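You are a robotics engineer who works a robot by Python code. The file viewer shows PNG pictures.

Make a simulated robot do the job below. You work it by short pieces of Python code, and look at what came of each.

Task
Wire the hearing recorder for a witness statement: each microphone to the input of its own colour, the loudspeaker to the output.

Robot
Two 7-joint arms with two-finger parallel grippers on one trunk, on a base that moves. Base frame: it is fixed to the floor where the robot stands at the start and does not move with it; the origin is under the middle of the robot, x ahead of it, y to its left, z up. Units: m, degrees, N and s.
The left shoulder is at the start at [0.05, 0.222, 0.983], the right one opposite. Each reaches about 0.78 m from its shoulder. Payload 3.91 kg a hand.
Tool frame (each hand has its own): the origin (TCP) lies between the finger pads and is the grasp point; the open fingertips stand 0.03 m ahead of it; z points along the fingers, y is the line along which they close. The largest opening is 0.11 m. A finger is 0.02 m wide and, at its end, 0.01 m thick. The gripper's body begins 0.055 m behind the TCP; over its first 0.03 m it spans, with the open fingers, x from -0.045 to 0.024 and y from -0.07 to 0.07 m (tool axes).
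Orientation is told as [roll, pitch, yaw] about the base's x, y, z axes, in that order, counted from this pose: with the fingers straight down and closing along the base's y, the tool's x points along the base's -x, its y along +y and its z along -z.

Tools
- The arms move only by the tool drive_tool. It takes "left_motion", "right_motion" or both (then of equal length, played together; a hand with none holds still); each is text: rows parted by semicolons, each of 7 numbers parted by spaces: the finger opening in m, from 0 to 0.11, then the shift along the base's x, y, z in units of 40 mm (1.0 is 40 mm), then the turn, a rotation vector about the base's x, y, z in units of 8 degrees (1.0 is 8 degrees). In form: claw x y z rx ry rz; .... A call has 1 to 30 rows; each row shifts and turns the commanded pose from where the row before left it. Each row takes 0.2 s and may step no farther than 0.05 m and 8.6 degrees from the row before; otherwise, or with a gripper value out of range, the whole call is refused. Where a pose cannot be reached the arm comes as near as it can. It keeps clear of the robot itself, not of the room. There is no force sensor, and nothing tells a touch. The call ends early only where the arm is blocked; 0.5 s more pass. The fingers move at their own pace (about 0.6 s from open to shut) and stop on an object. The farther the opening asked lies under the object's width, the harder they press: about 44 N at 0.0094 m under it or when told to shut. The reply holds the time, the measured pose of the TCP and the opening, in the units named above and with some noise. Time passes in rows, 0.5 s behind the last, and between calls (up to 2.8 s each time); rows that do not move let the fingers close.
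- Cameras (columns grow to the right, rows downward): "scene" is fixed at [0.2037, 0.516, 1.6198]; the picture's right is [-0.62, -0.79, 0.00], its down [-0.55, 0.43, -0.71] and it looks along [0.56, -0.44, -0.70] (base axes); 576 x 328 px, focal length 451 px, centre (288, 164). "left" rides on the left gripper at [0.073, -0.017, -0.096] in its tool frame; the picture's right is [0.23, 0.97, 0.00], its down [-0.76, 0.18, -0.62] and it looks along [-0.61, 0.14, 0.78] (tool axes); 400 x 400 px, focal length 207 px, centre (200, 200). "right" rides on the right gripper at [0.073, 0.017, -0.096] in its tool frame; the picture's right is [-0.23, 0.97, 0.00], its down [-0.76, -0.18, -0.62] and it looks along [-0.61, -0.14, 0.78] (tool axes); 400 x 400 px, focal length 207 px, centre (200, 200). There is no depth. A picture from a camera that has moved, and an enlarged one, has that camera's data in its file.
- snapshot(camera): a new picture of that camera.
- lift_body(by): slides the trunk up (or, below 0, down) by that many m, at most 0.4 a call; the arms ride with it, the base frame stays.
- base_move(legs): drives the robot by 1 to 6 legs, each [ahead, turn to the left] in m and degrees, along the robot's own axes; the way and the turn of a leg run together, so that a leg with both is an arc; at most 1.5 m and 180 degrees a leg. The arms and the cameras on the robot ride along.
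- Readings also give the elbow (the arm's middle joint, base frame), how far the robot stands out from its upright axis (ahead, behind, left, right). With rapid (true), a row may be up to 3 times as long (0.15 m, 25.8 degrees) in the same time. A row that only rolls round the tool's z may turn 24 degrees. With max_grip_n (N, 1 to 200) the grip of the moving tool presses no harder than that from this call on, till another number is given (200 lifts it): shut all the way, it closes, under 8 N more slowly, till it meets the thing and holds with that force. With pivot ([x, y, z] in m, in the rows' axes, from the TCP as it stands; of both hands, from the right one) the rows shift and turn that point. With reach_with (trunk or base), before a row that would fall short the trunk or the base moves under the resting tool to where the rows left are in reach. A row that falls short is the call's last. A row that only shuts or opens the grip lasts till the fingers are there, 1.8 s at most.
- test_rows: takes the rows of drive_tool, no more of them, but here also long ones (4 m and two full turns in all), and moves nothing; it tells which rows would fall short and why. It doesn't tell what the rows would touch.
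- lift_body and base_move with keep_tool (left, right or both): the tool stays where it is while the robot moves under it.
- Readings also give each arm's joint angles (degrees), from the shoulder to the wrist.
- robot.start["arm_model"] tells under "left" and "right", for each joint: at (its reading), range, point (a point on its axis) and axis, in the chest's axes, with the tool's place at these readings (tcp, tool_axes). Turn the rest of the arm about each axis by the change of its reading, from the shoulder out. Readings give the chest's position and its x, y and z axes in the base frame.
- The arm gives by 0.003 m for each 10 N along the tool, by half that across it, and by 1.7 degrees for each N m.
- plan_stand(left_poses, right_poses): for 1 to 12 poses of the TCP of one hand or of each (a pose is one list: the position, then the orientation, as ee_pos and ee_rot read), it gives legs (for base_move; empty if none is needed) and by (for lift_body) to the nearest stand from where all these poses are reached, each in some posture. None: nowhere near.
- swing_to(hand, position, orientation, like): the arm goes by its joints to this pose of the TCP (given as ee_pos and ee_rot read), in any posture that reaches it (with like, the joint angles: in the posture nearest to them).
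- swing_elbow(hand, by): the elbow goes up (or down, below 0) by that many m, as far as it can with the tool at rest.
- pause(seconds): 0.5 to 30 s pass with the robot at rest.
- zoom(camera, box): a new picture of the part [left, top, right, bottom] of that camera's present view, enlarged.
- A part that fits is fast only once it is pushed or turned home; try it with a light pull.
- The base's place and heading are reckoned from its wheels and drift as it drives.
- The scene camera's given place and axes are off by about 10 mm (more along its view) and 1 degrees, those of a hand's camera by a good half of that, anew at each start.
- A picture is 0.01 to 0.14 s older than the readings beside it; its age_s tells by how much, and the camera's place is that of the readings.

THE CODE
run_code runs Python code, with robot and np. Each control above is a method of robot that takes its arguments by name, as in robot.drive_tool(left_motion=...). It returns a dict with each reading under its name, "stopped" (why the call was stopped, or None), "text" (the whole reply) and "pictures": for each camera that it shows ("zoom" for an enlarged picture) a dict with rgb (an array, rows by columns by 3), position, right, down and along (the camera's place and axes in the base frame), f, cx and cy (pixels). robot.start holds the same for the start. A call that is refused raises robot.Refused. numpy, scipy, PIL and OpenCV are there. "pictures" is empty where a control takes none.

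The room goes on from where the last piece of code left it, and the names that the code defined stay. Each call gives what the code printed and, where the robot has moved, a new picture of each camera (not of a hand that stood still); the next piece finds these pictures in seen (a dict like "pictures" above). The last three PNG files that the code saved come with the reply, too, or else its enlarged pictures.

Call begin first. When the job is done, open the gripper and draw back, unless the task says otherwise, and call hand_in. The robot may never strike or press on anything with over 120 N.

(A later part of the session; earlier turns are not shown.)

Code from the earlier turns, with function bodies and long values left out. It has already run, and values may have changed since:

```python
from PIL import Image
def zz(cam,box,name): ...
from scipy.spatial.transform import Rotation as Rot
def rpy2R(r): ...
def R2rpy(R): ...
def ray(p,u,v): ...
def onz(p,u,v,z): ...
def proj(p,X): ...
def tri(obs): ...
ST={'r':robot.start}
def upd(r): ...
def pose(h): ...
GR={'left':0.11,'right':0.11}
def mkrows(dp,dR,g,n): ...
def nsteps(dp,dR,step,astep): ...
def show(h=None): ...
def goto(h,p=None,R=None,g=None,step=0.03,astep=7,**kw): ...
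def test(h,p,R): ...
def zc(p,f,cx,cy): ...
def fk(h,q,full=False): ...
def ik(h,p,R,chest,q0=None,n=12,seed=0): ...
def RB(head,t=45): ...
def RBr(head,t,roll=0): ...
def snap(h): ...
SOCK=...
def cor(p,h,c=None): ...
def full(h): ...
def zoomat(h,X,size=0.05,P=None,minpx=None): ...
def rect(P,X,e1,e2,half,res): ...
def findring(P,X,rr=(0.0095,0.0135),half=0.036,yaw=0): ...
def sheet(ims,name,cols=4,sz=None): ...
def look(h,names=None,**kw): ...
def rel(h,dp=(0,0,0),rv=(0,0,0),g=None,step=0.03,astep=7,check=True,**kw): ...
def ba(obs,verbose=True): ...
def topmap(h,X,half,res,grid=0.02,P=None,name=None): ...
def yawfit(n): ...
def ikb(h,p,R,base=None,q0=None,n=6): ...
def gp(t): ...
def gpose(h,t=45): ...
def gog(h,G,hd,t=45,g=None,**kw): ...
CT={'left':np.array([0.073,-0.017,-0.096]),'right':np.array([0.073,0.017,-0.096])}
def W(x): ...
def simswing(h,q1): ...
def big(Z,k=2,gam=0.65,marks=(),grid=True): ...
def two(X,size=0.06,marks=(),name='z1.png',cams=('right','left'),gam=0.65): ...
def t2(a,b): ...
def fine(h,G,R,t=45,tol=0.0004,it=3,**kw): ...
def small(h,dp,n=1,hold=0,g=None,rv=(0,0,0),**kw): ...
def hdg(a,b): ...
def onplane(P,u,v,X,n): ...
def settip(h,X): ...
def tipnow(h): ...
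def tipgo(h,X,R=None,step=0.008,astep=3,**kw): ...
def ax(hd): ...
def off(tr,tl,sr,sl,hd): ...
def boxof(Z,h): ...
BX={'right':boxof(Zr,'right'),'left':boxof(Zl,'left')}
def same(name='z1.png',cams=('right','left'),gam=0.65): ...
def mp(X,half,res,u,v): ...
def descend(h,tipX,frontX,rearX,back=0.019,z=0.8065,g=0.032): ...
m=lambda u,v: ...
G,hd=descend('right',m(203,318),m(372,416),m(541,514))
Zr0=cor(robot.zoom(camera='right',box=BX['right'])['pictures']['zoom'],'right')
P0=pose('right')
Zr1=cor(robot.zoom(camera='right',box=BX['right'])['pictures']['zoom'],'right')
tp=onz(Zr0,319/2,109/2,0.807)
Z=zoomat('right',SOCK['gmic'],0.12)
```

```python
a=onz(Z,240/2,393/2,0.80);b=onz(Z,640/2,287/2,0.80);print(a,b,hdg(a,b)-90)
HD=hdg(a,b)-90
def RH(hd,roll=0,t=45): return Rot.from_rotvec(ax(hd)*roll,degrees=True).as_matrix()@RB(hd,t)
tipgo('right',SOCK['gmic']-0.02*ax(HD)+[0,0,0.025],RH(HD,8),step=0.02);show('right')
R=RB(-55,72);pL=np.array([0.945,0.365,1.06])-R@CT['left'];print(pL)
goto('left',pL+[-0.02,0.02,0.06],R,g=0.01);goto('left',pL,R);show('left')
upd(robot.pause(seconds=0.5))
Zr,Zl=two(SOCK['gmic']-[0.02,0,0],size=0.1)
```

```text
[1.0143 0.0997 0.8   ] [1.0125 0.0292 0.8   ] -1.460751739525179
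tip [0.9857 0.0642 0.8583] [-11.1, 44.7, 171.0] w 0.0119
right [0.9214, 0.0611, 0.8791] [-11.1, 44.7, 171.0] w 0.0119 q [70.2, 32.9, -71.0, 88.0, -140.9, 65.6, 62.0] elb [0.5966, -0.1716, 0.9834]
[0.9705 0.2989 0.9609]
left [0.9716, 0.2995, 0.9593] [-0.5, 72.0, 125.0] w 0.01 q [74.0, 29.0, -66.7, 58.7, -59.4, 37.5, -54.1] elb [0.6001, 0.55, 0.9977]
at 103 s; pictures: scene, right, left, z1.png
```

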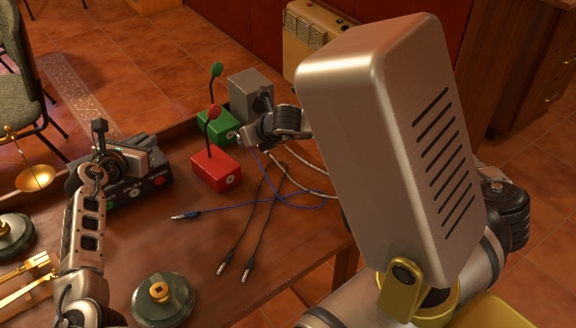

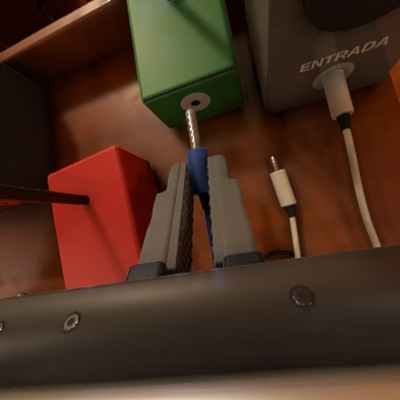

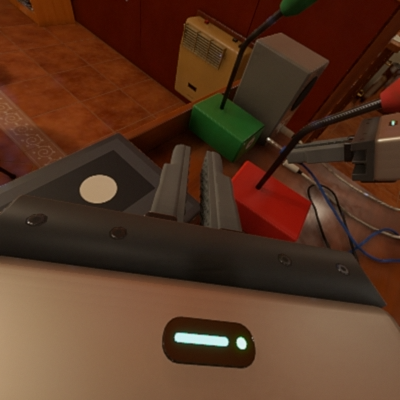

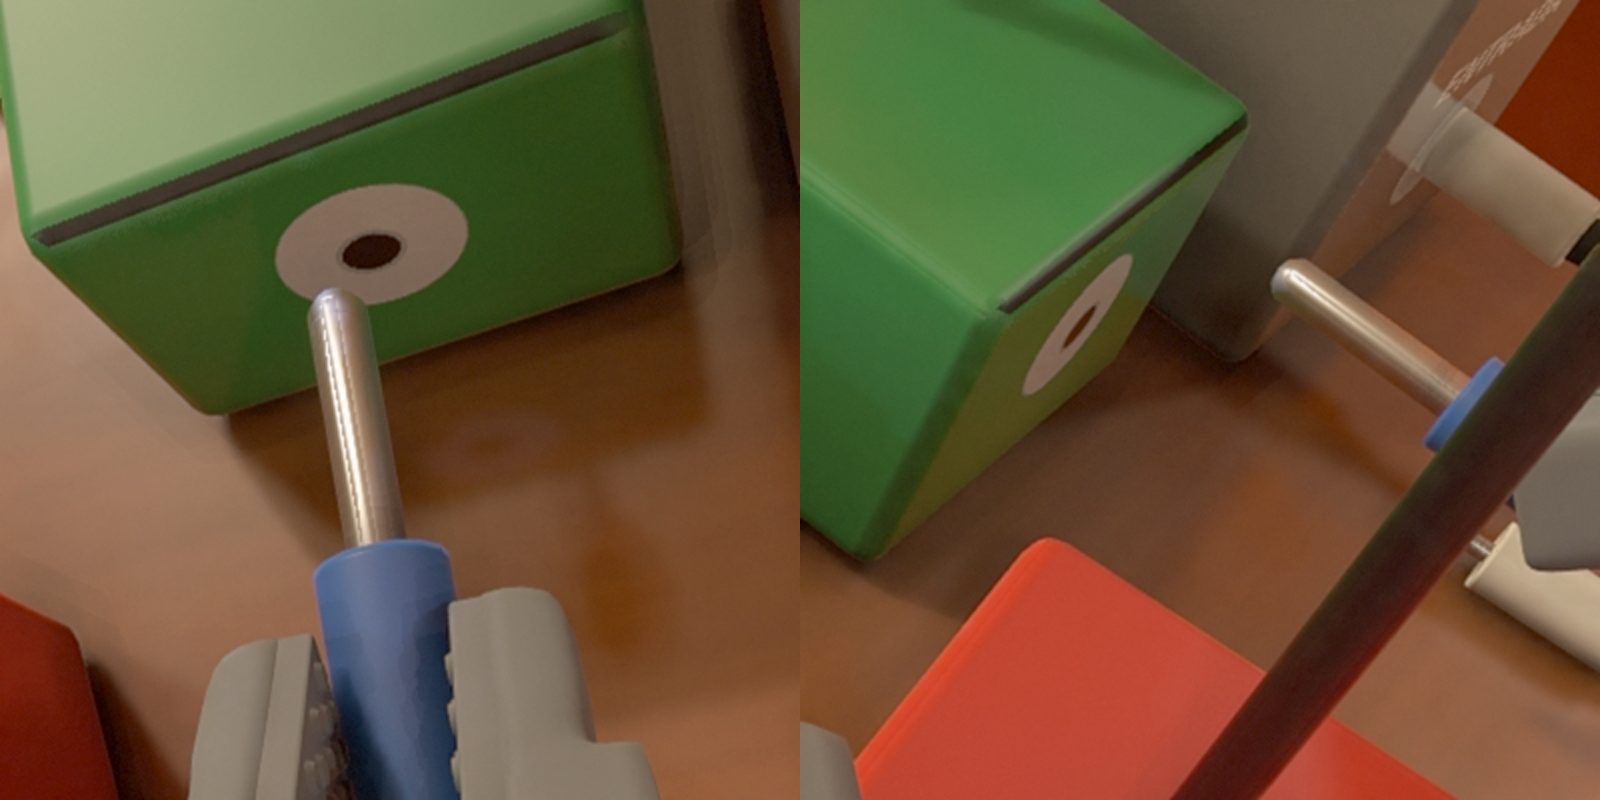

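```python
tip,so=off((333,289),(1277,273),(371,251),(1079,327),HD)
print(tipnow('right'))
bf,e=t2((383,567),(1461,406));print('plug heading',hdg(tip,bf),'pitch',np.degrees(np.arcsin((tip-bf)[2]/np.linalg.norm(tip-bf))))
a=onz(Zr,215/2,415/2,0.80);b=onz(Zr,672/2,268/2,0.80);print(hdg(a,b)-90)
small('right',so-0.004*ax(HD)-tip,n=5,hold=2)
Zr,Zl=two(so-[0.008,0,0],size=0.04)
```

```text
tip [0.9875 0.0641 0.857 ] [array([0.2, 1.6]), array([-0.4, -1.1])] sock [1.0076 0.0645 0.8314] [array([-0. , -0.1]), array([0., 0.])]
ahead 20.13 left 0.94 up -25.63 mm
[0.9855 0.0639 0.8582]
plug heading -0.7362574018947343 pitch 0.6768780429263141
-1.0307964294862018
cmd [ 16.1   0.5 -25.6] got [ 15.3   1.3 -25.3] G [0.9508 0.0649 0.8315] [-11.1, 44.7, 171.1] w 0.0119 t 104.0
at 104 s; pictures: scene, right, z1.png
```

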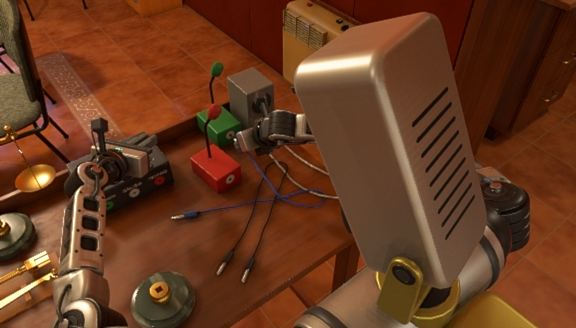

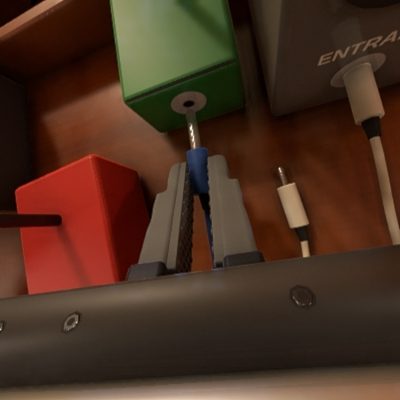

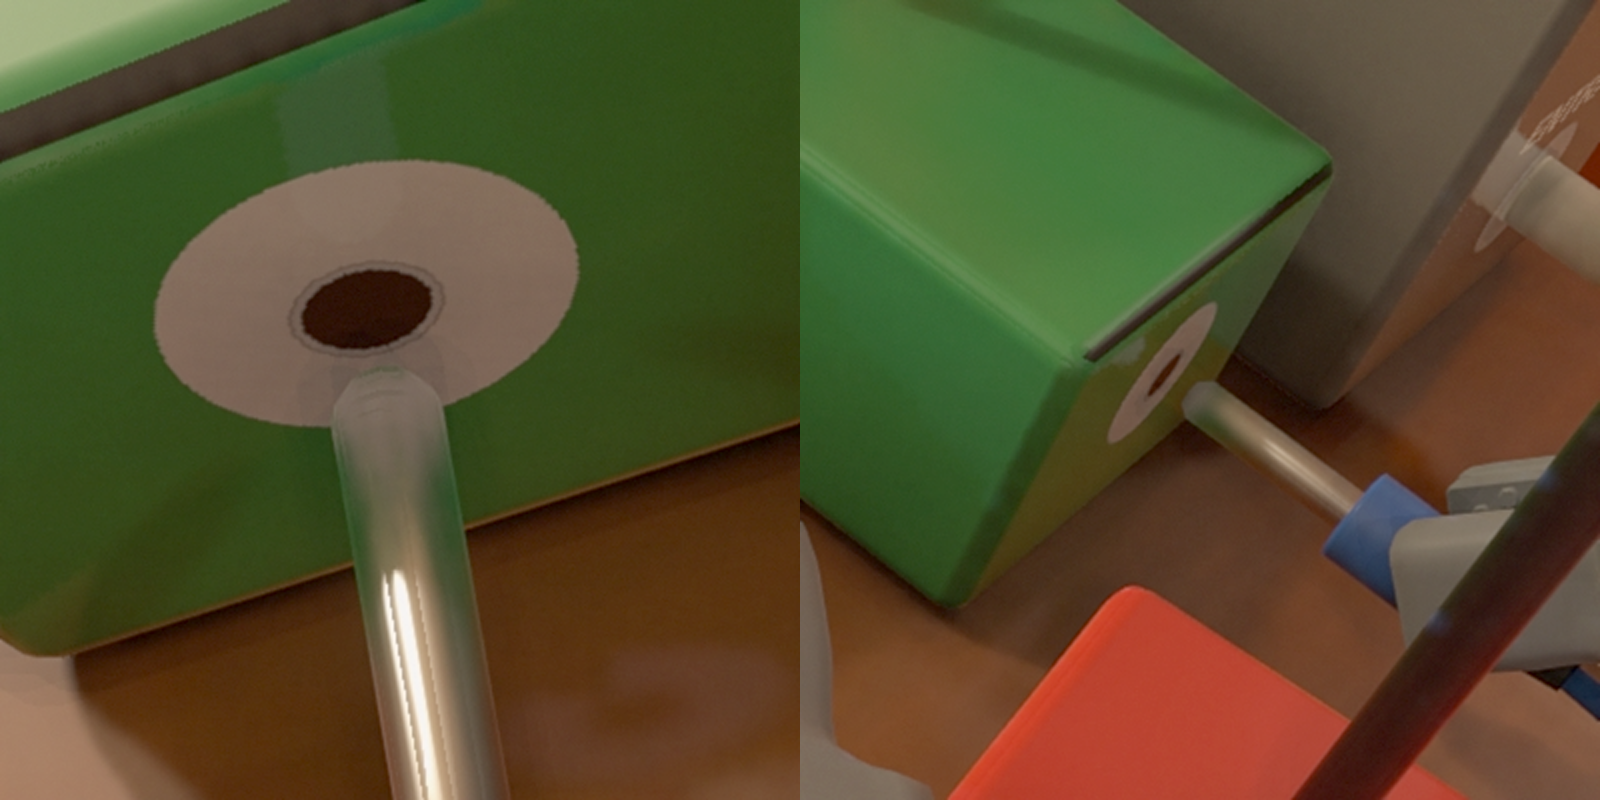

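```python
HD=-1.2
tip,so=off((387,422),(1204,402),(367,309),(1165,375),HD)
d=so-tip;a=ax(HD);lat=d-a*(d@a)
small('right',lat+0.002*a,n=2,hold=1)
small('right',0.008*a,n=5,hold=1)
BX={'right':boxof(Zr,'right'),'left':boxof(Zl,'left')};BX['right']=[150,85,240,175]
Zr,Zl=same()
```

```text
tip [0.9994 0.0657 0.832 ] [array([-1. , -8.3]), array([1.1, 2.8])] sock [1.0066 0.0656 0.8319] [array([-1. , -7.6]), array([1. , 2.6])]
ahead 7.17 left 0.11 up -0.17 mm
cmd [ 2.   0.1 -0.2] got [ 1.9  1.4 -0. ] G [0.9527 0.0663 0.8315] [-11.1, 44.7, 171.0] w 0.0119 t 104.9
cmd [ 8.  -0.2  0. ] got [8.1 0.3 0.8] G [0.9608 0.0666 0.8323] [-11.0, 44.6, 170.8] w 0.0119 t 106.3
at 106 s; pictures: scene, right, z1.png
```

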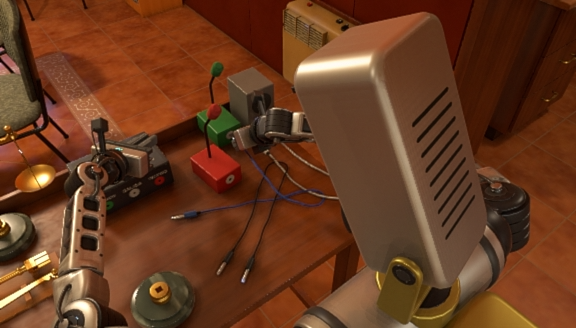

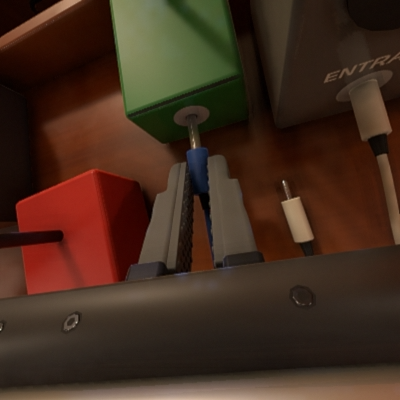

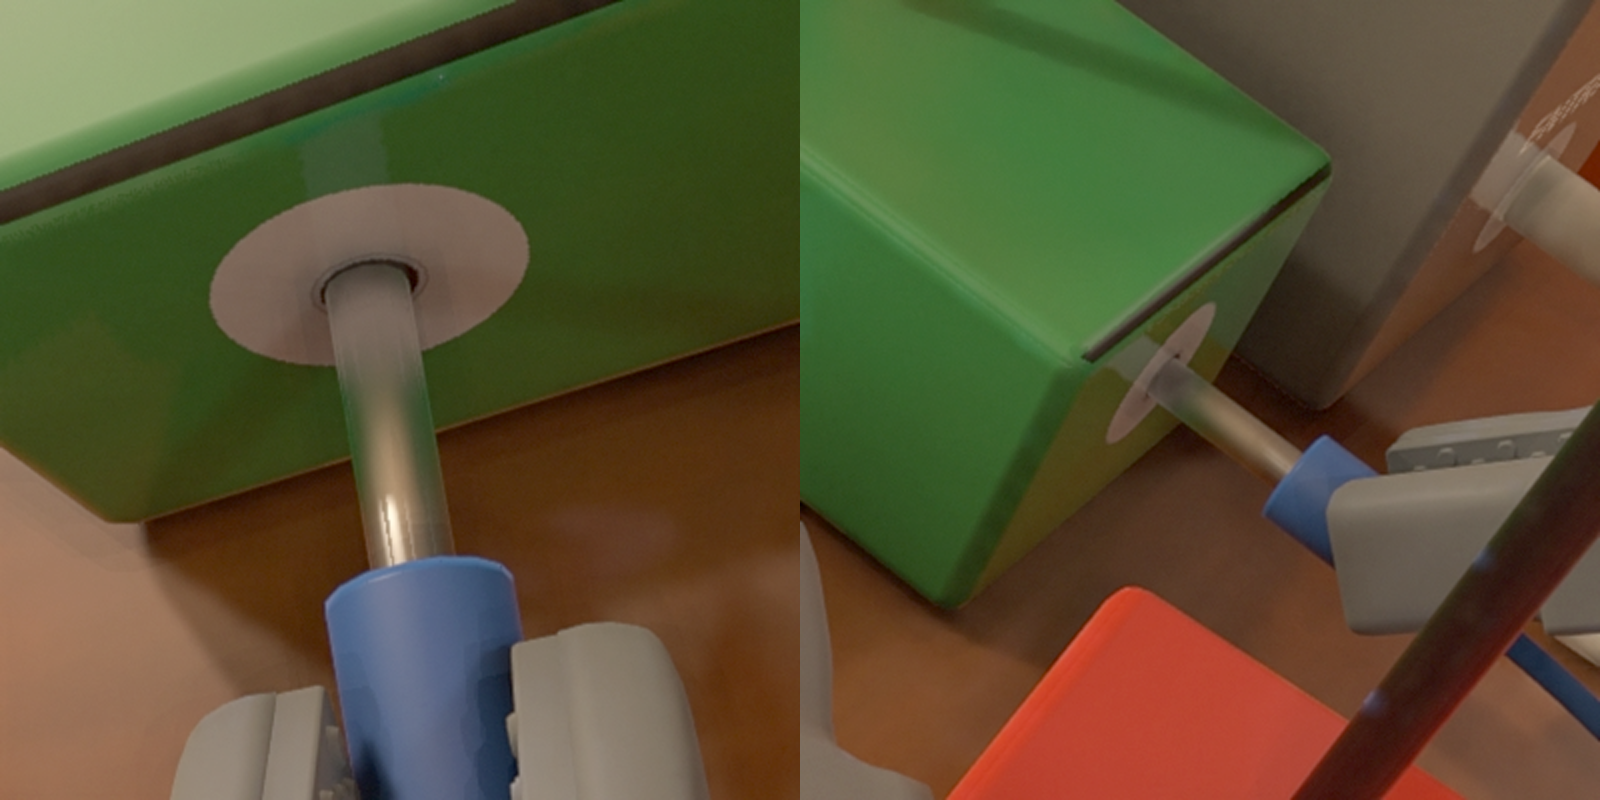

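```python
small('right',0.009*a,n=5,hold=1)
Zr,Zl=same('z1.png')
small('right',0.009*a,n=5,hold=1)
Zr,Zl=same('z2.png')
```

```text
cmd [ 9.  -0.2  0. ] got [ 9.2 -1.8 -1.1] G [0.97   0.0648 0.8312] [-10.9, 44.6, 170.7] w 0.0119 t 107.7
cmd [ 9.  -0.2  0. ] got [6.5 0.3 0.6] G [0.9764 0.0651 0.8318] [-10.9, 44.3, 170.9] w 0.0119 t 108.9
at 109 s; pictures: scene, right, z1.png, z2.png
```

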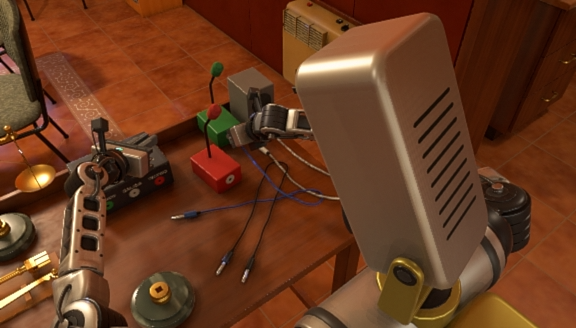

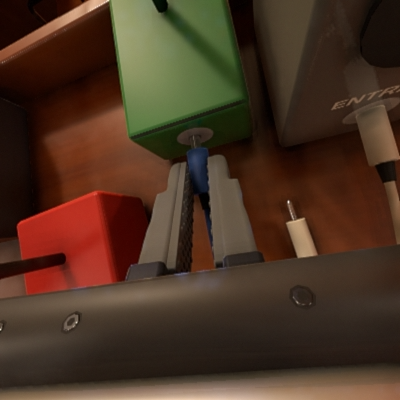

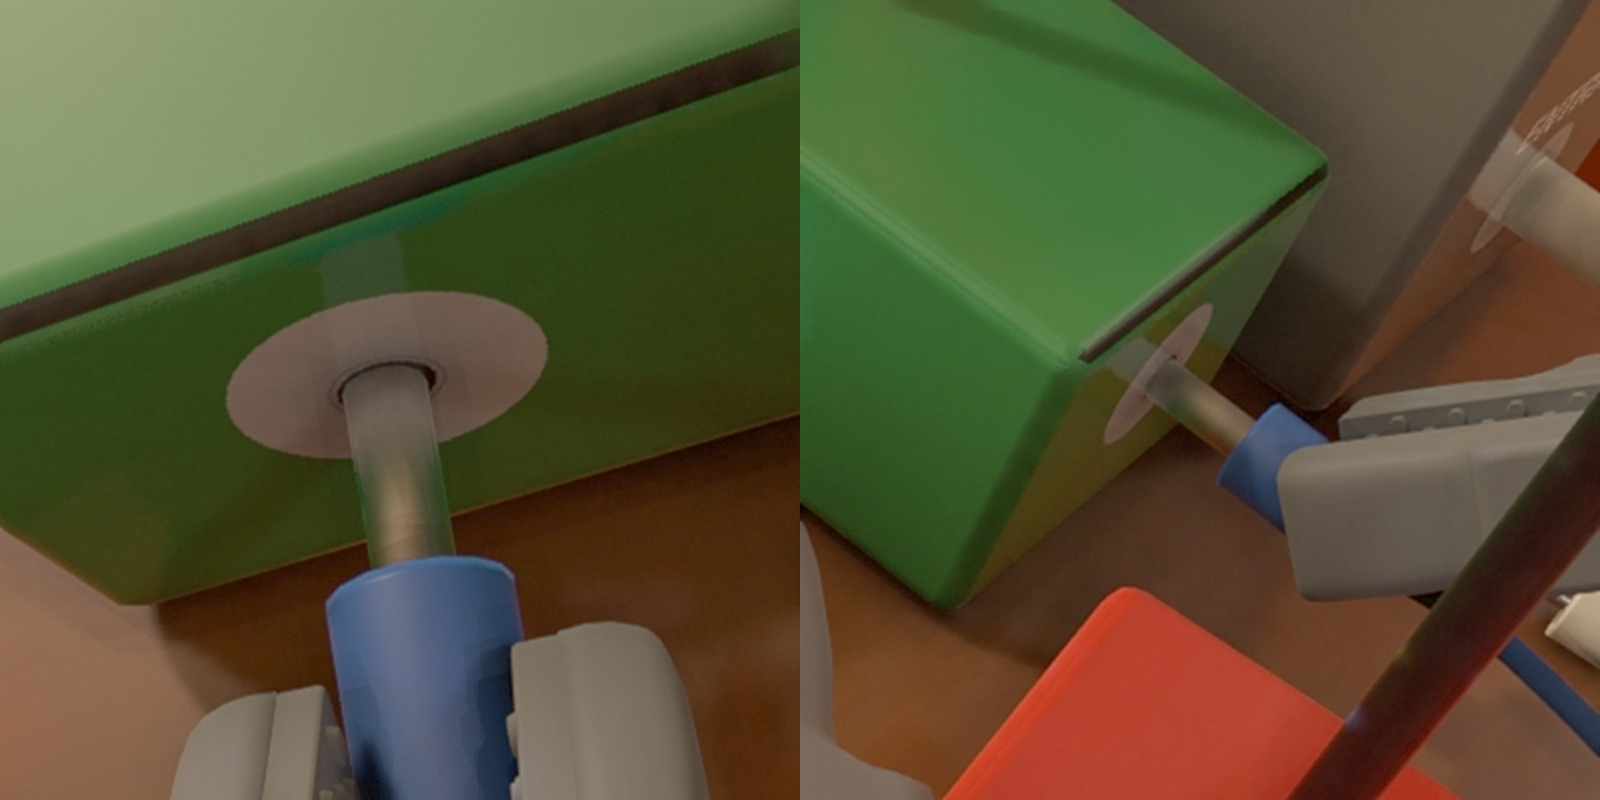

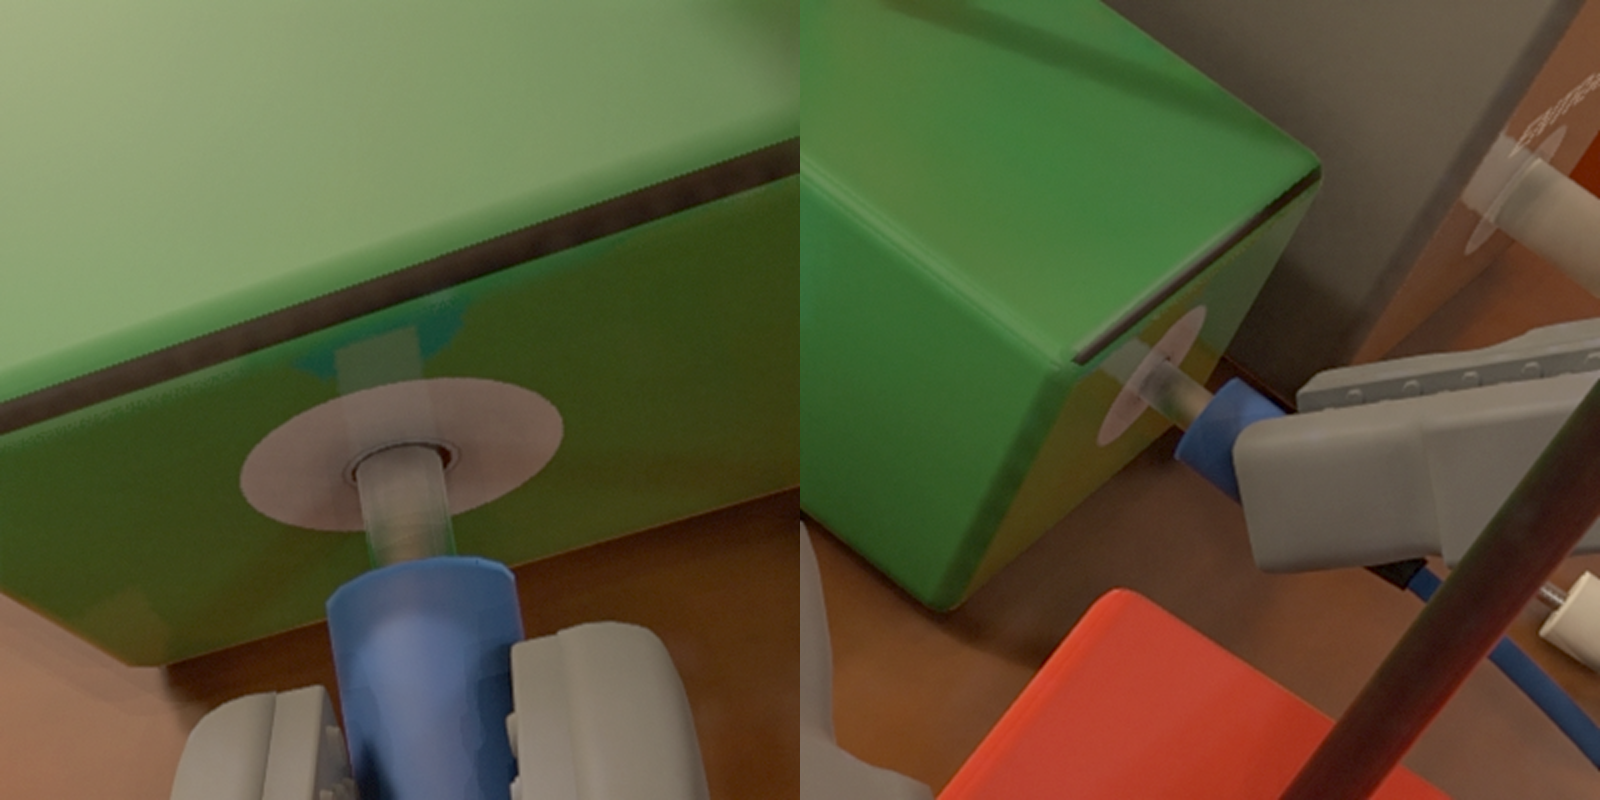

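```python
small('right',0.006*a,n=4,hold=1)
Zr,Zl=same('z1.png')
small('right',0.004*a,n=4,hold=1)
Zr,Zl=same('z2.png')
```

```text
cmd [ 6.  -0.1  0. ] got [6.4 0.9 0.6] G [0.9828 0.066  0.8324] [-11.0, 44.2, 171.0] w 0.0119 t 110.0
cmd [ 4.  -0.1  0. ] got [ 3.6 -0.5 -0.4] G [0.9864 0.0654 0.832 ] [-11.0, 44.3, 170.9] w 0.0119 t 111.1
at 111 s; pictures: scene, right, z1.png, z2.png
```

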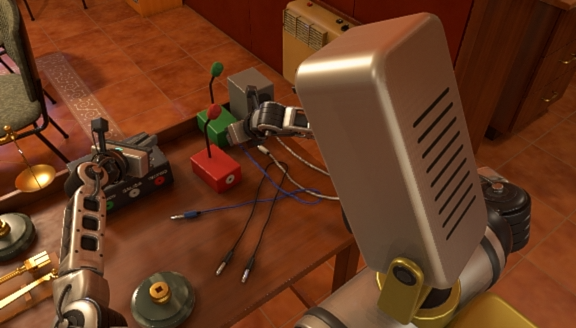

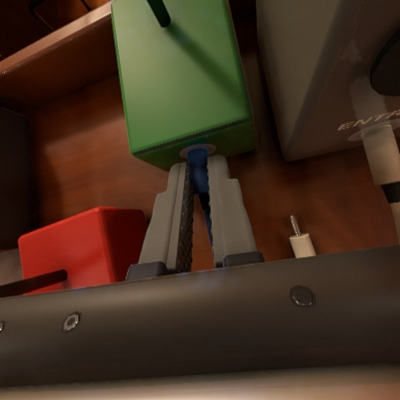

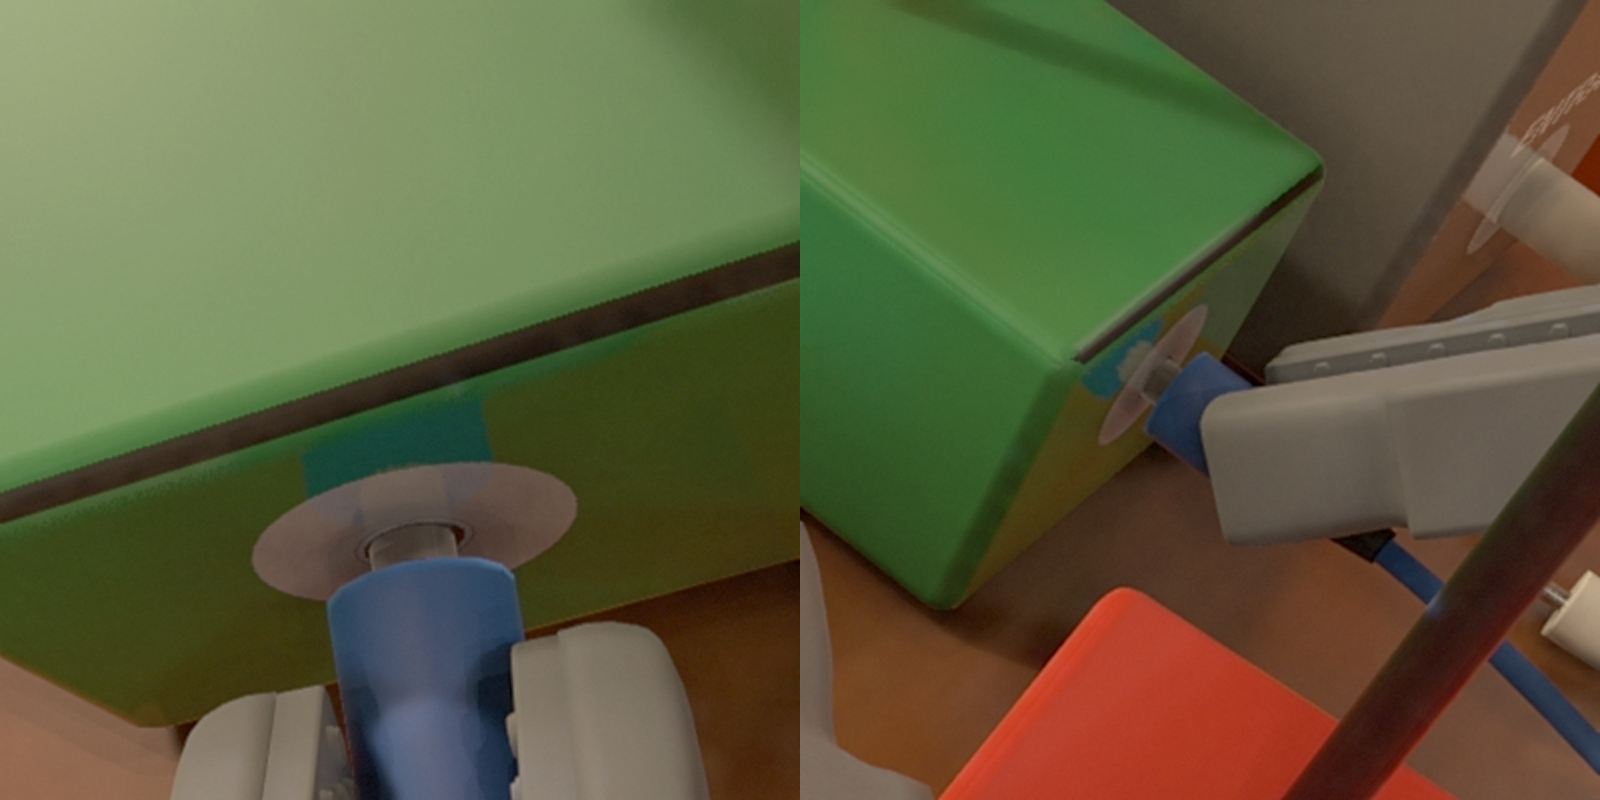

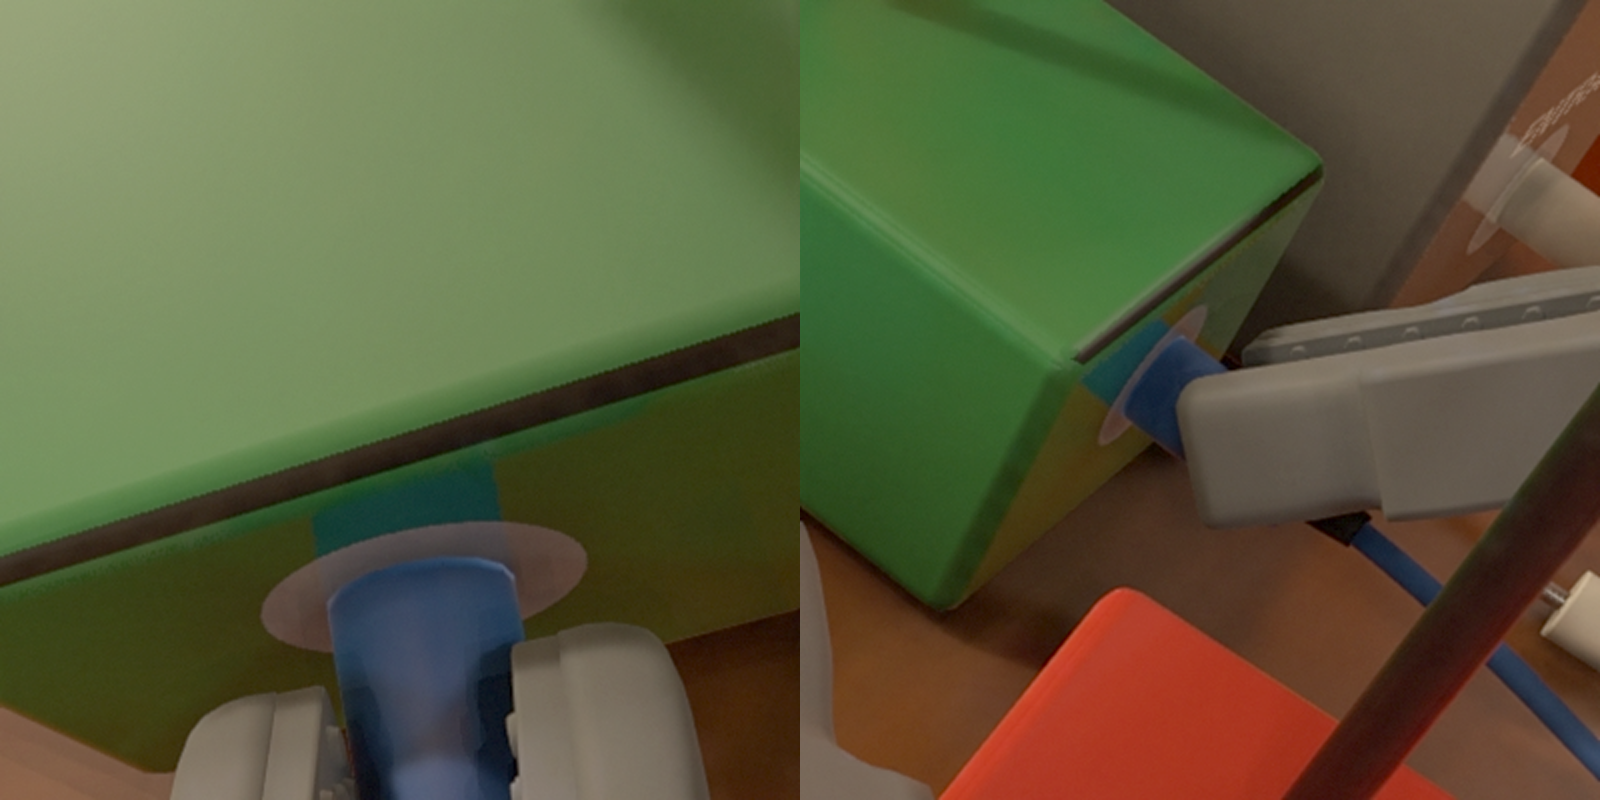

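```python
small('right',0.0025*a,n=3,hold=1)
Zr,Zl=same('z1.png')
small('right',-0.005*a,n=4,hold=1)
Zr,Zl=same('z2.png')
```

```text
cmd [ 2.5 -0.1  0. ] got [ 0.2  0.2 -0.1] G [0.9867 0.0657 0.8319] [-10.8, 44.1, 171.0] w 0.0119 t 112.0
cmd [-5.   0.1 -0. ] got [ 0.   0.1 -0.1] G [0.9867 0.0658 0.8318] [-10.9, 44.4, 170.9] w 0.0119 t 113.1
at 113 s; pictures: scene, z1.png, z2.png
```

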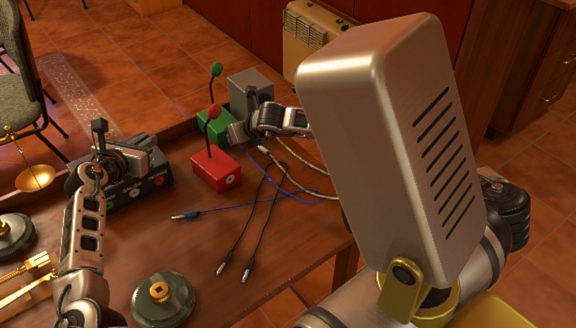

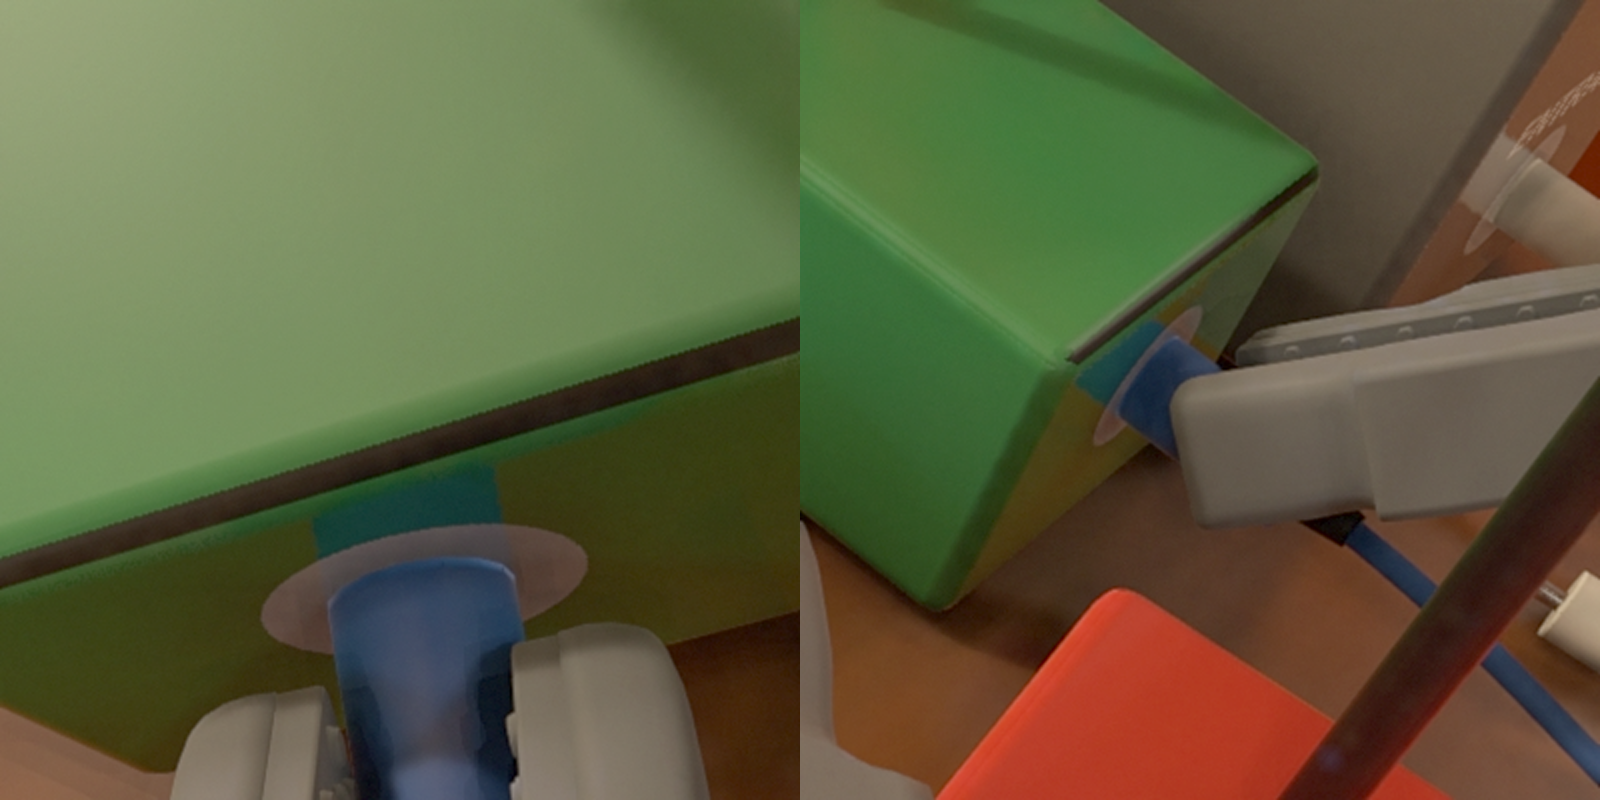

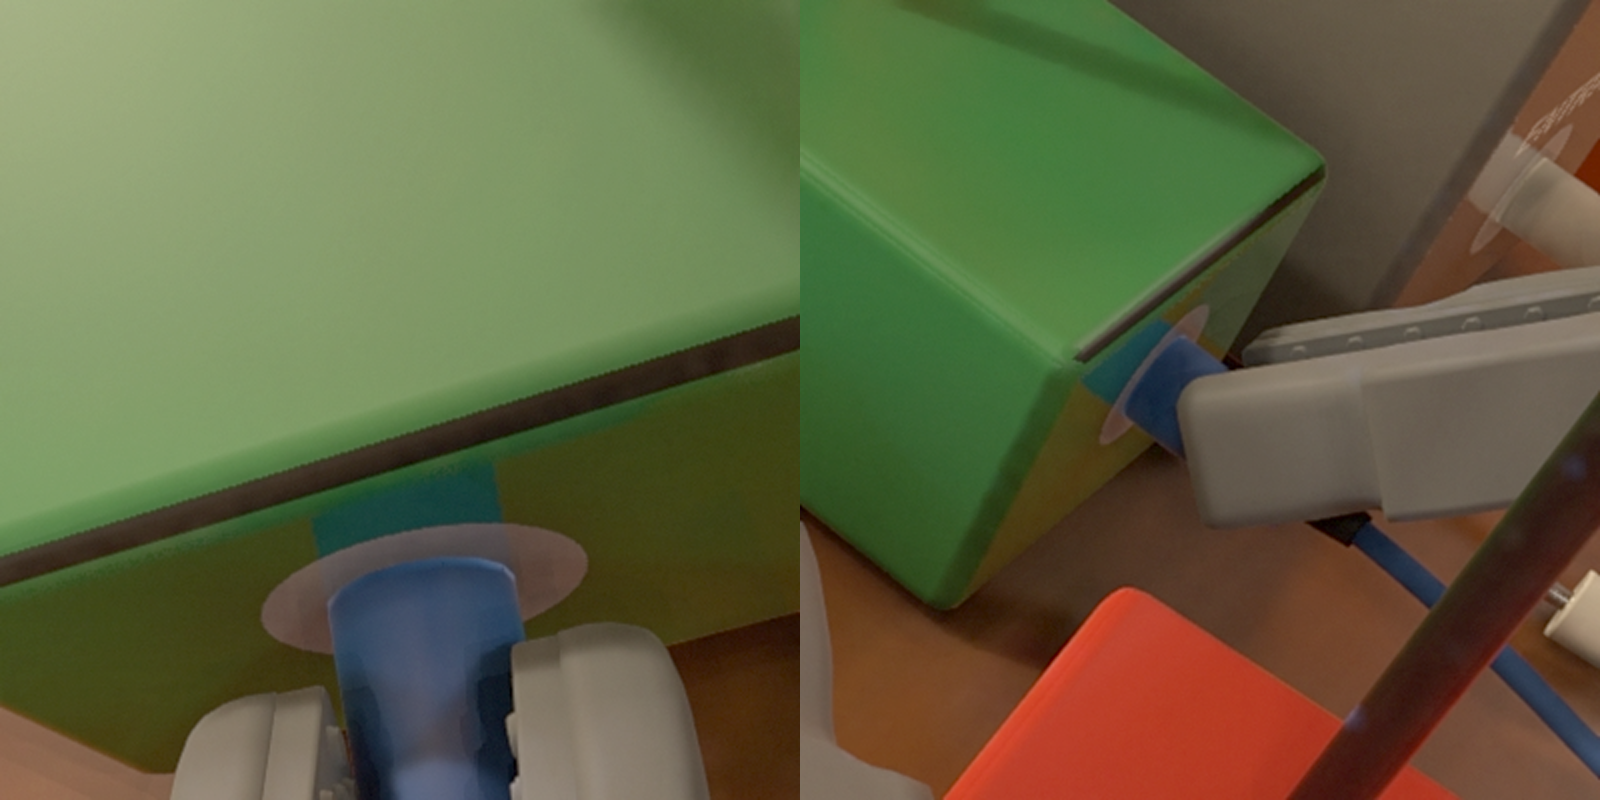

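```python
small('right',-0.002*a,n=2,hold=1)
Zr,Zl=same('z1.png')
small('right',0.003*a,n=2,hold=1)
small('right',[0,0,0],g=0.032,hold=1)
small('right',[-0.035,-0.005,0.035],n=4,hold=1)
Zr,Zl=two(so-[0.02,0,0],size=0.09,name='z2.png')
```

```text
cmd [-2.  0. -0.] got [-0.1 -0.1 -0.2] G [0.9866 0.0657 0.8316] [-11.0, 44.7, 170.7] w 0.0119 t 113.8
cmd [ 3.  -0.1  0. ] got [0.  0.  0.1] G [0.9866 0.0657 0.8317] [-10.9, 44.5, 170.9] w 0.0119 t 114.5
cmd [0 0 0] got [ 0.2 -0.1 -0.7] G [0.9868 0.0656 0.831 ] [-11.0, 44.5, 170.9] w 0.0315 t 115.3
cmd [-35.  -5.  35.] got [-34.2  -4.6  34.6] G [0.9526 0.061  0.8657] [-11.0, 44.7, 170.8] w 0.0315 t 116.5
at 117 s; pictures: scene, right, z1.png, z2.png
```

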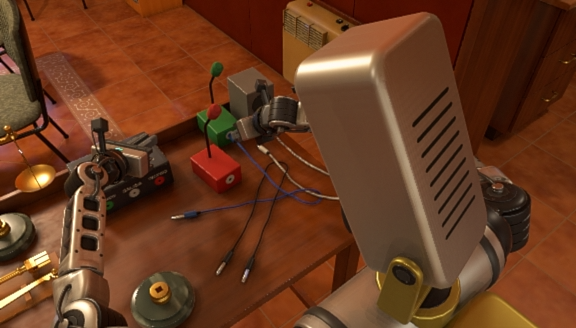

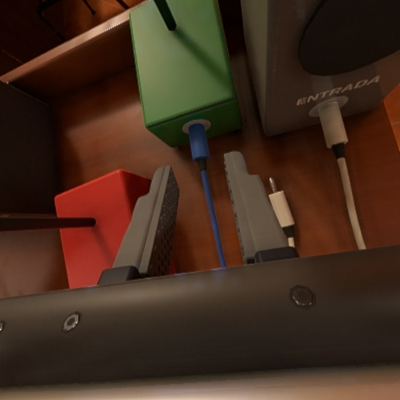

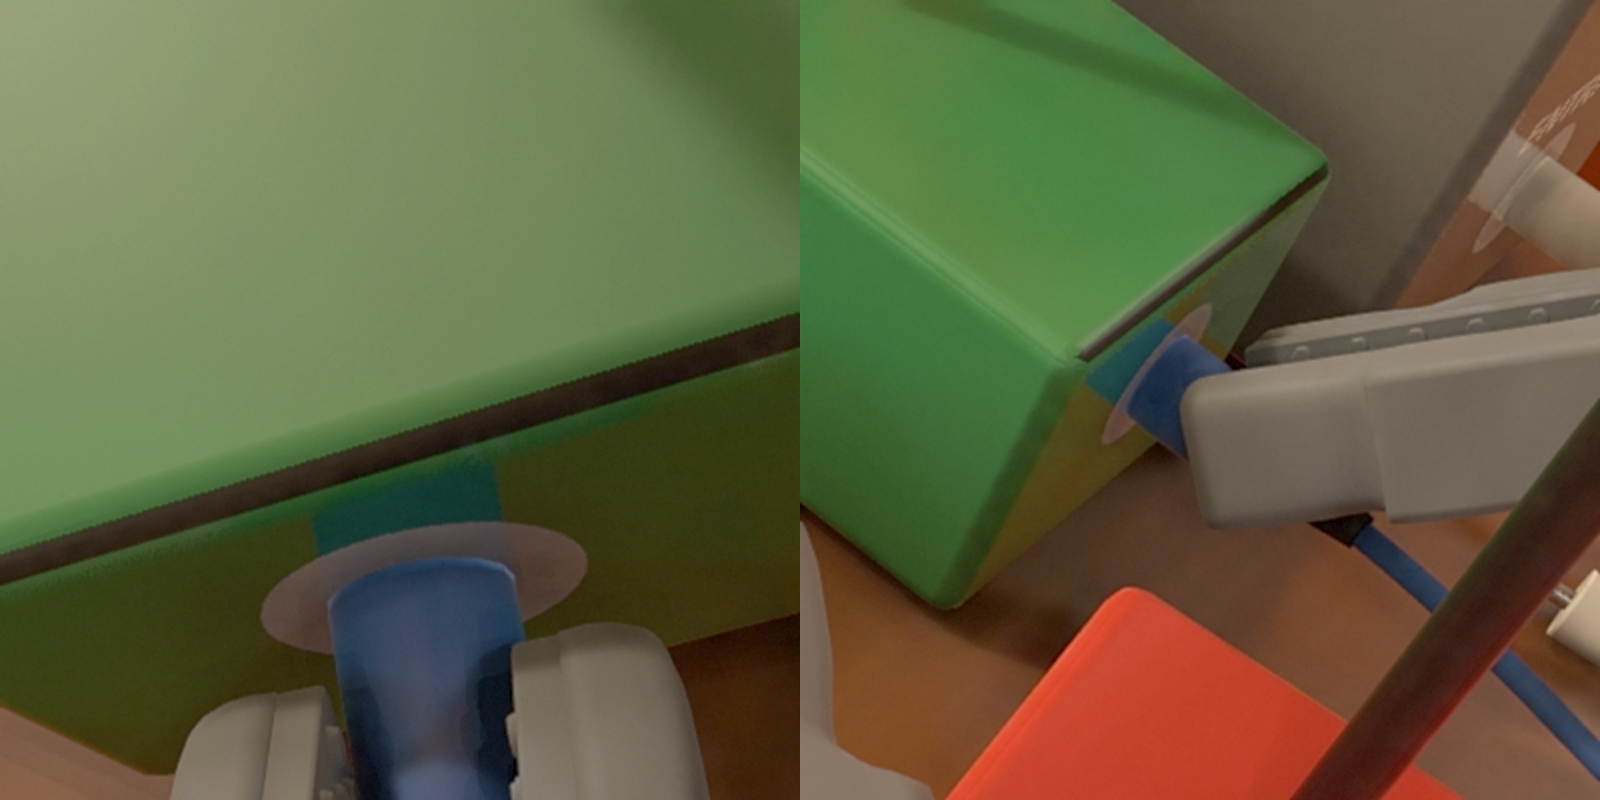

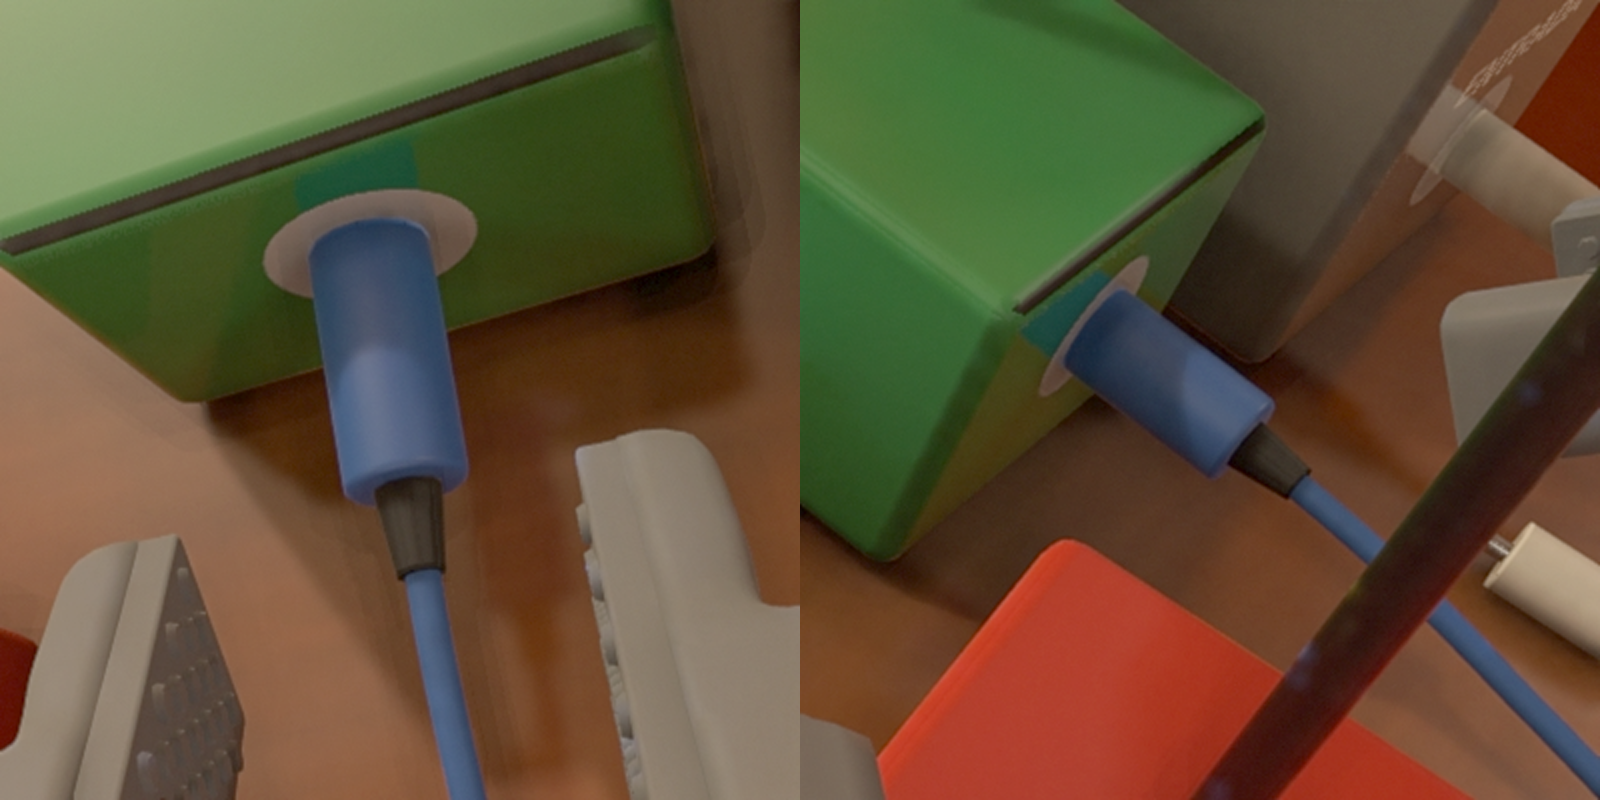

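```python
goto('left',[0.88,0.36,1.07]);show('left')
gog('right',[0.84,0.04,0.92],0);show('right')
goto('right',[0.70,0.04,1.04],RB(15,42),g=0.11);show('right')
upd(robot.pause(seconds=0.5))
topmap('right',[0.80,0.10,0.803],0.22,0.0005,0.05,name='z1.png')
Z=zoomat('right',[0.76,0.04,0.803],0.24);Image.fromarray(big(Z)).save('z2.png')
```

```text
left [0.8794, 0.3578, 1.0723] [-0.1, 71.9, 125.2] w 0.01 q [85.8, 52.2, -71.0, 88.3, -61.7, 39.2, -32.0] elb [0.5345, 0.6451, 1.0552]
right [0.8248, 0.0387, 0.9426] [-0.2, 45.1, 180.0] w 0.0315 q [75.4, 44.0, -69.7, 114.5, -136.9, 84.9, 65.5] elb [0.5703, -0.2171, 1.0132]
right [0.7024, 0.0423, 1.0417] [0.4, 42.2, -164.9] w 0.1096 q [88.1, 53.2, -57.3, 134.2, -107.5, 95.0, 61.0] elb [0.5422, -0.2499, 1.0671]
at 122 s; pictures: scene, right, left, z1.png, z2.png
```

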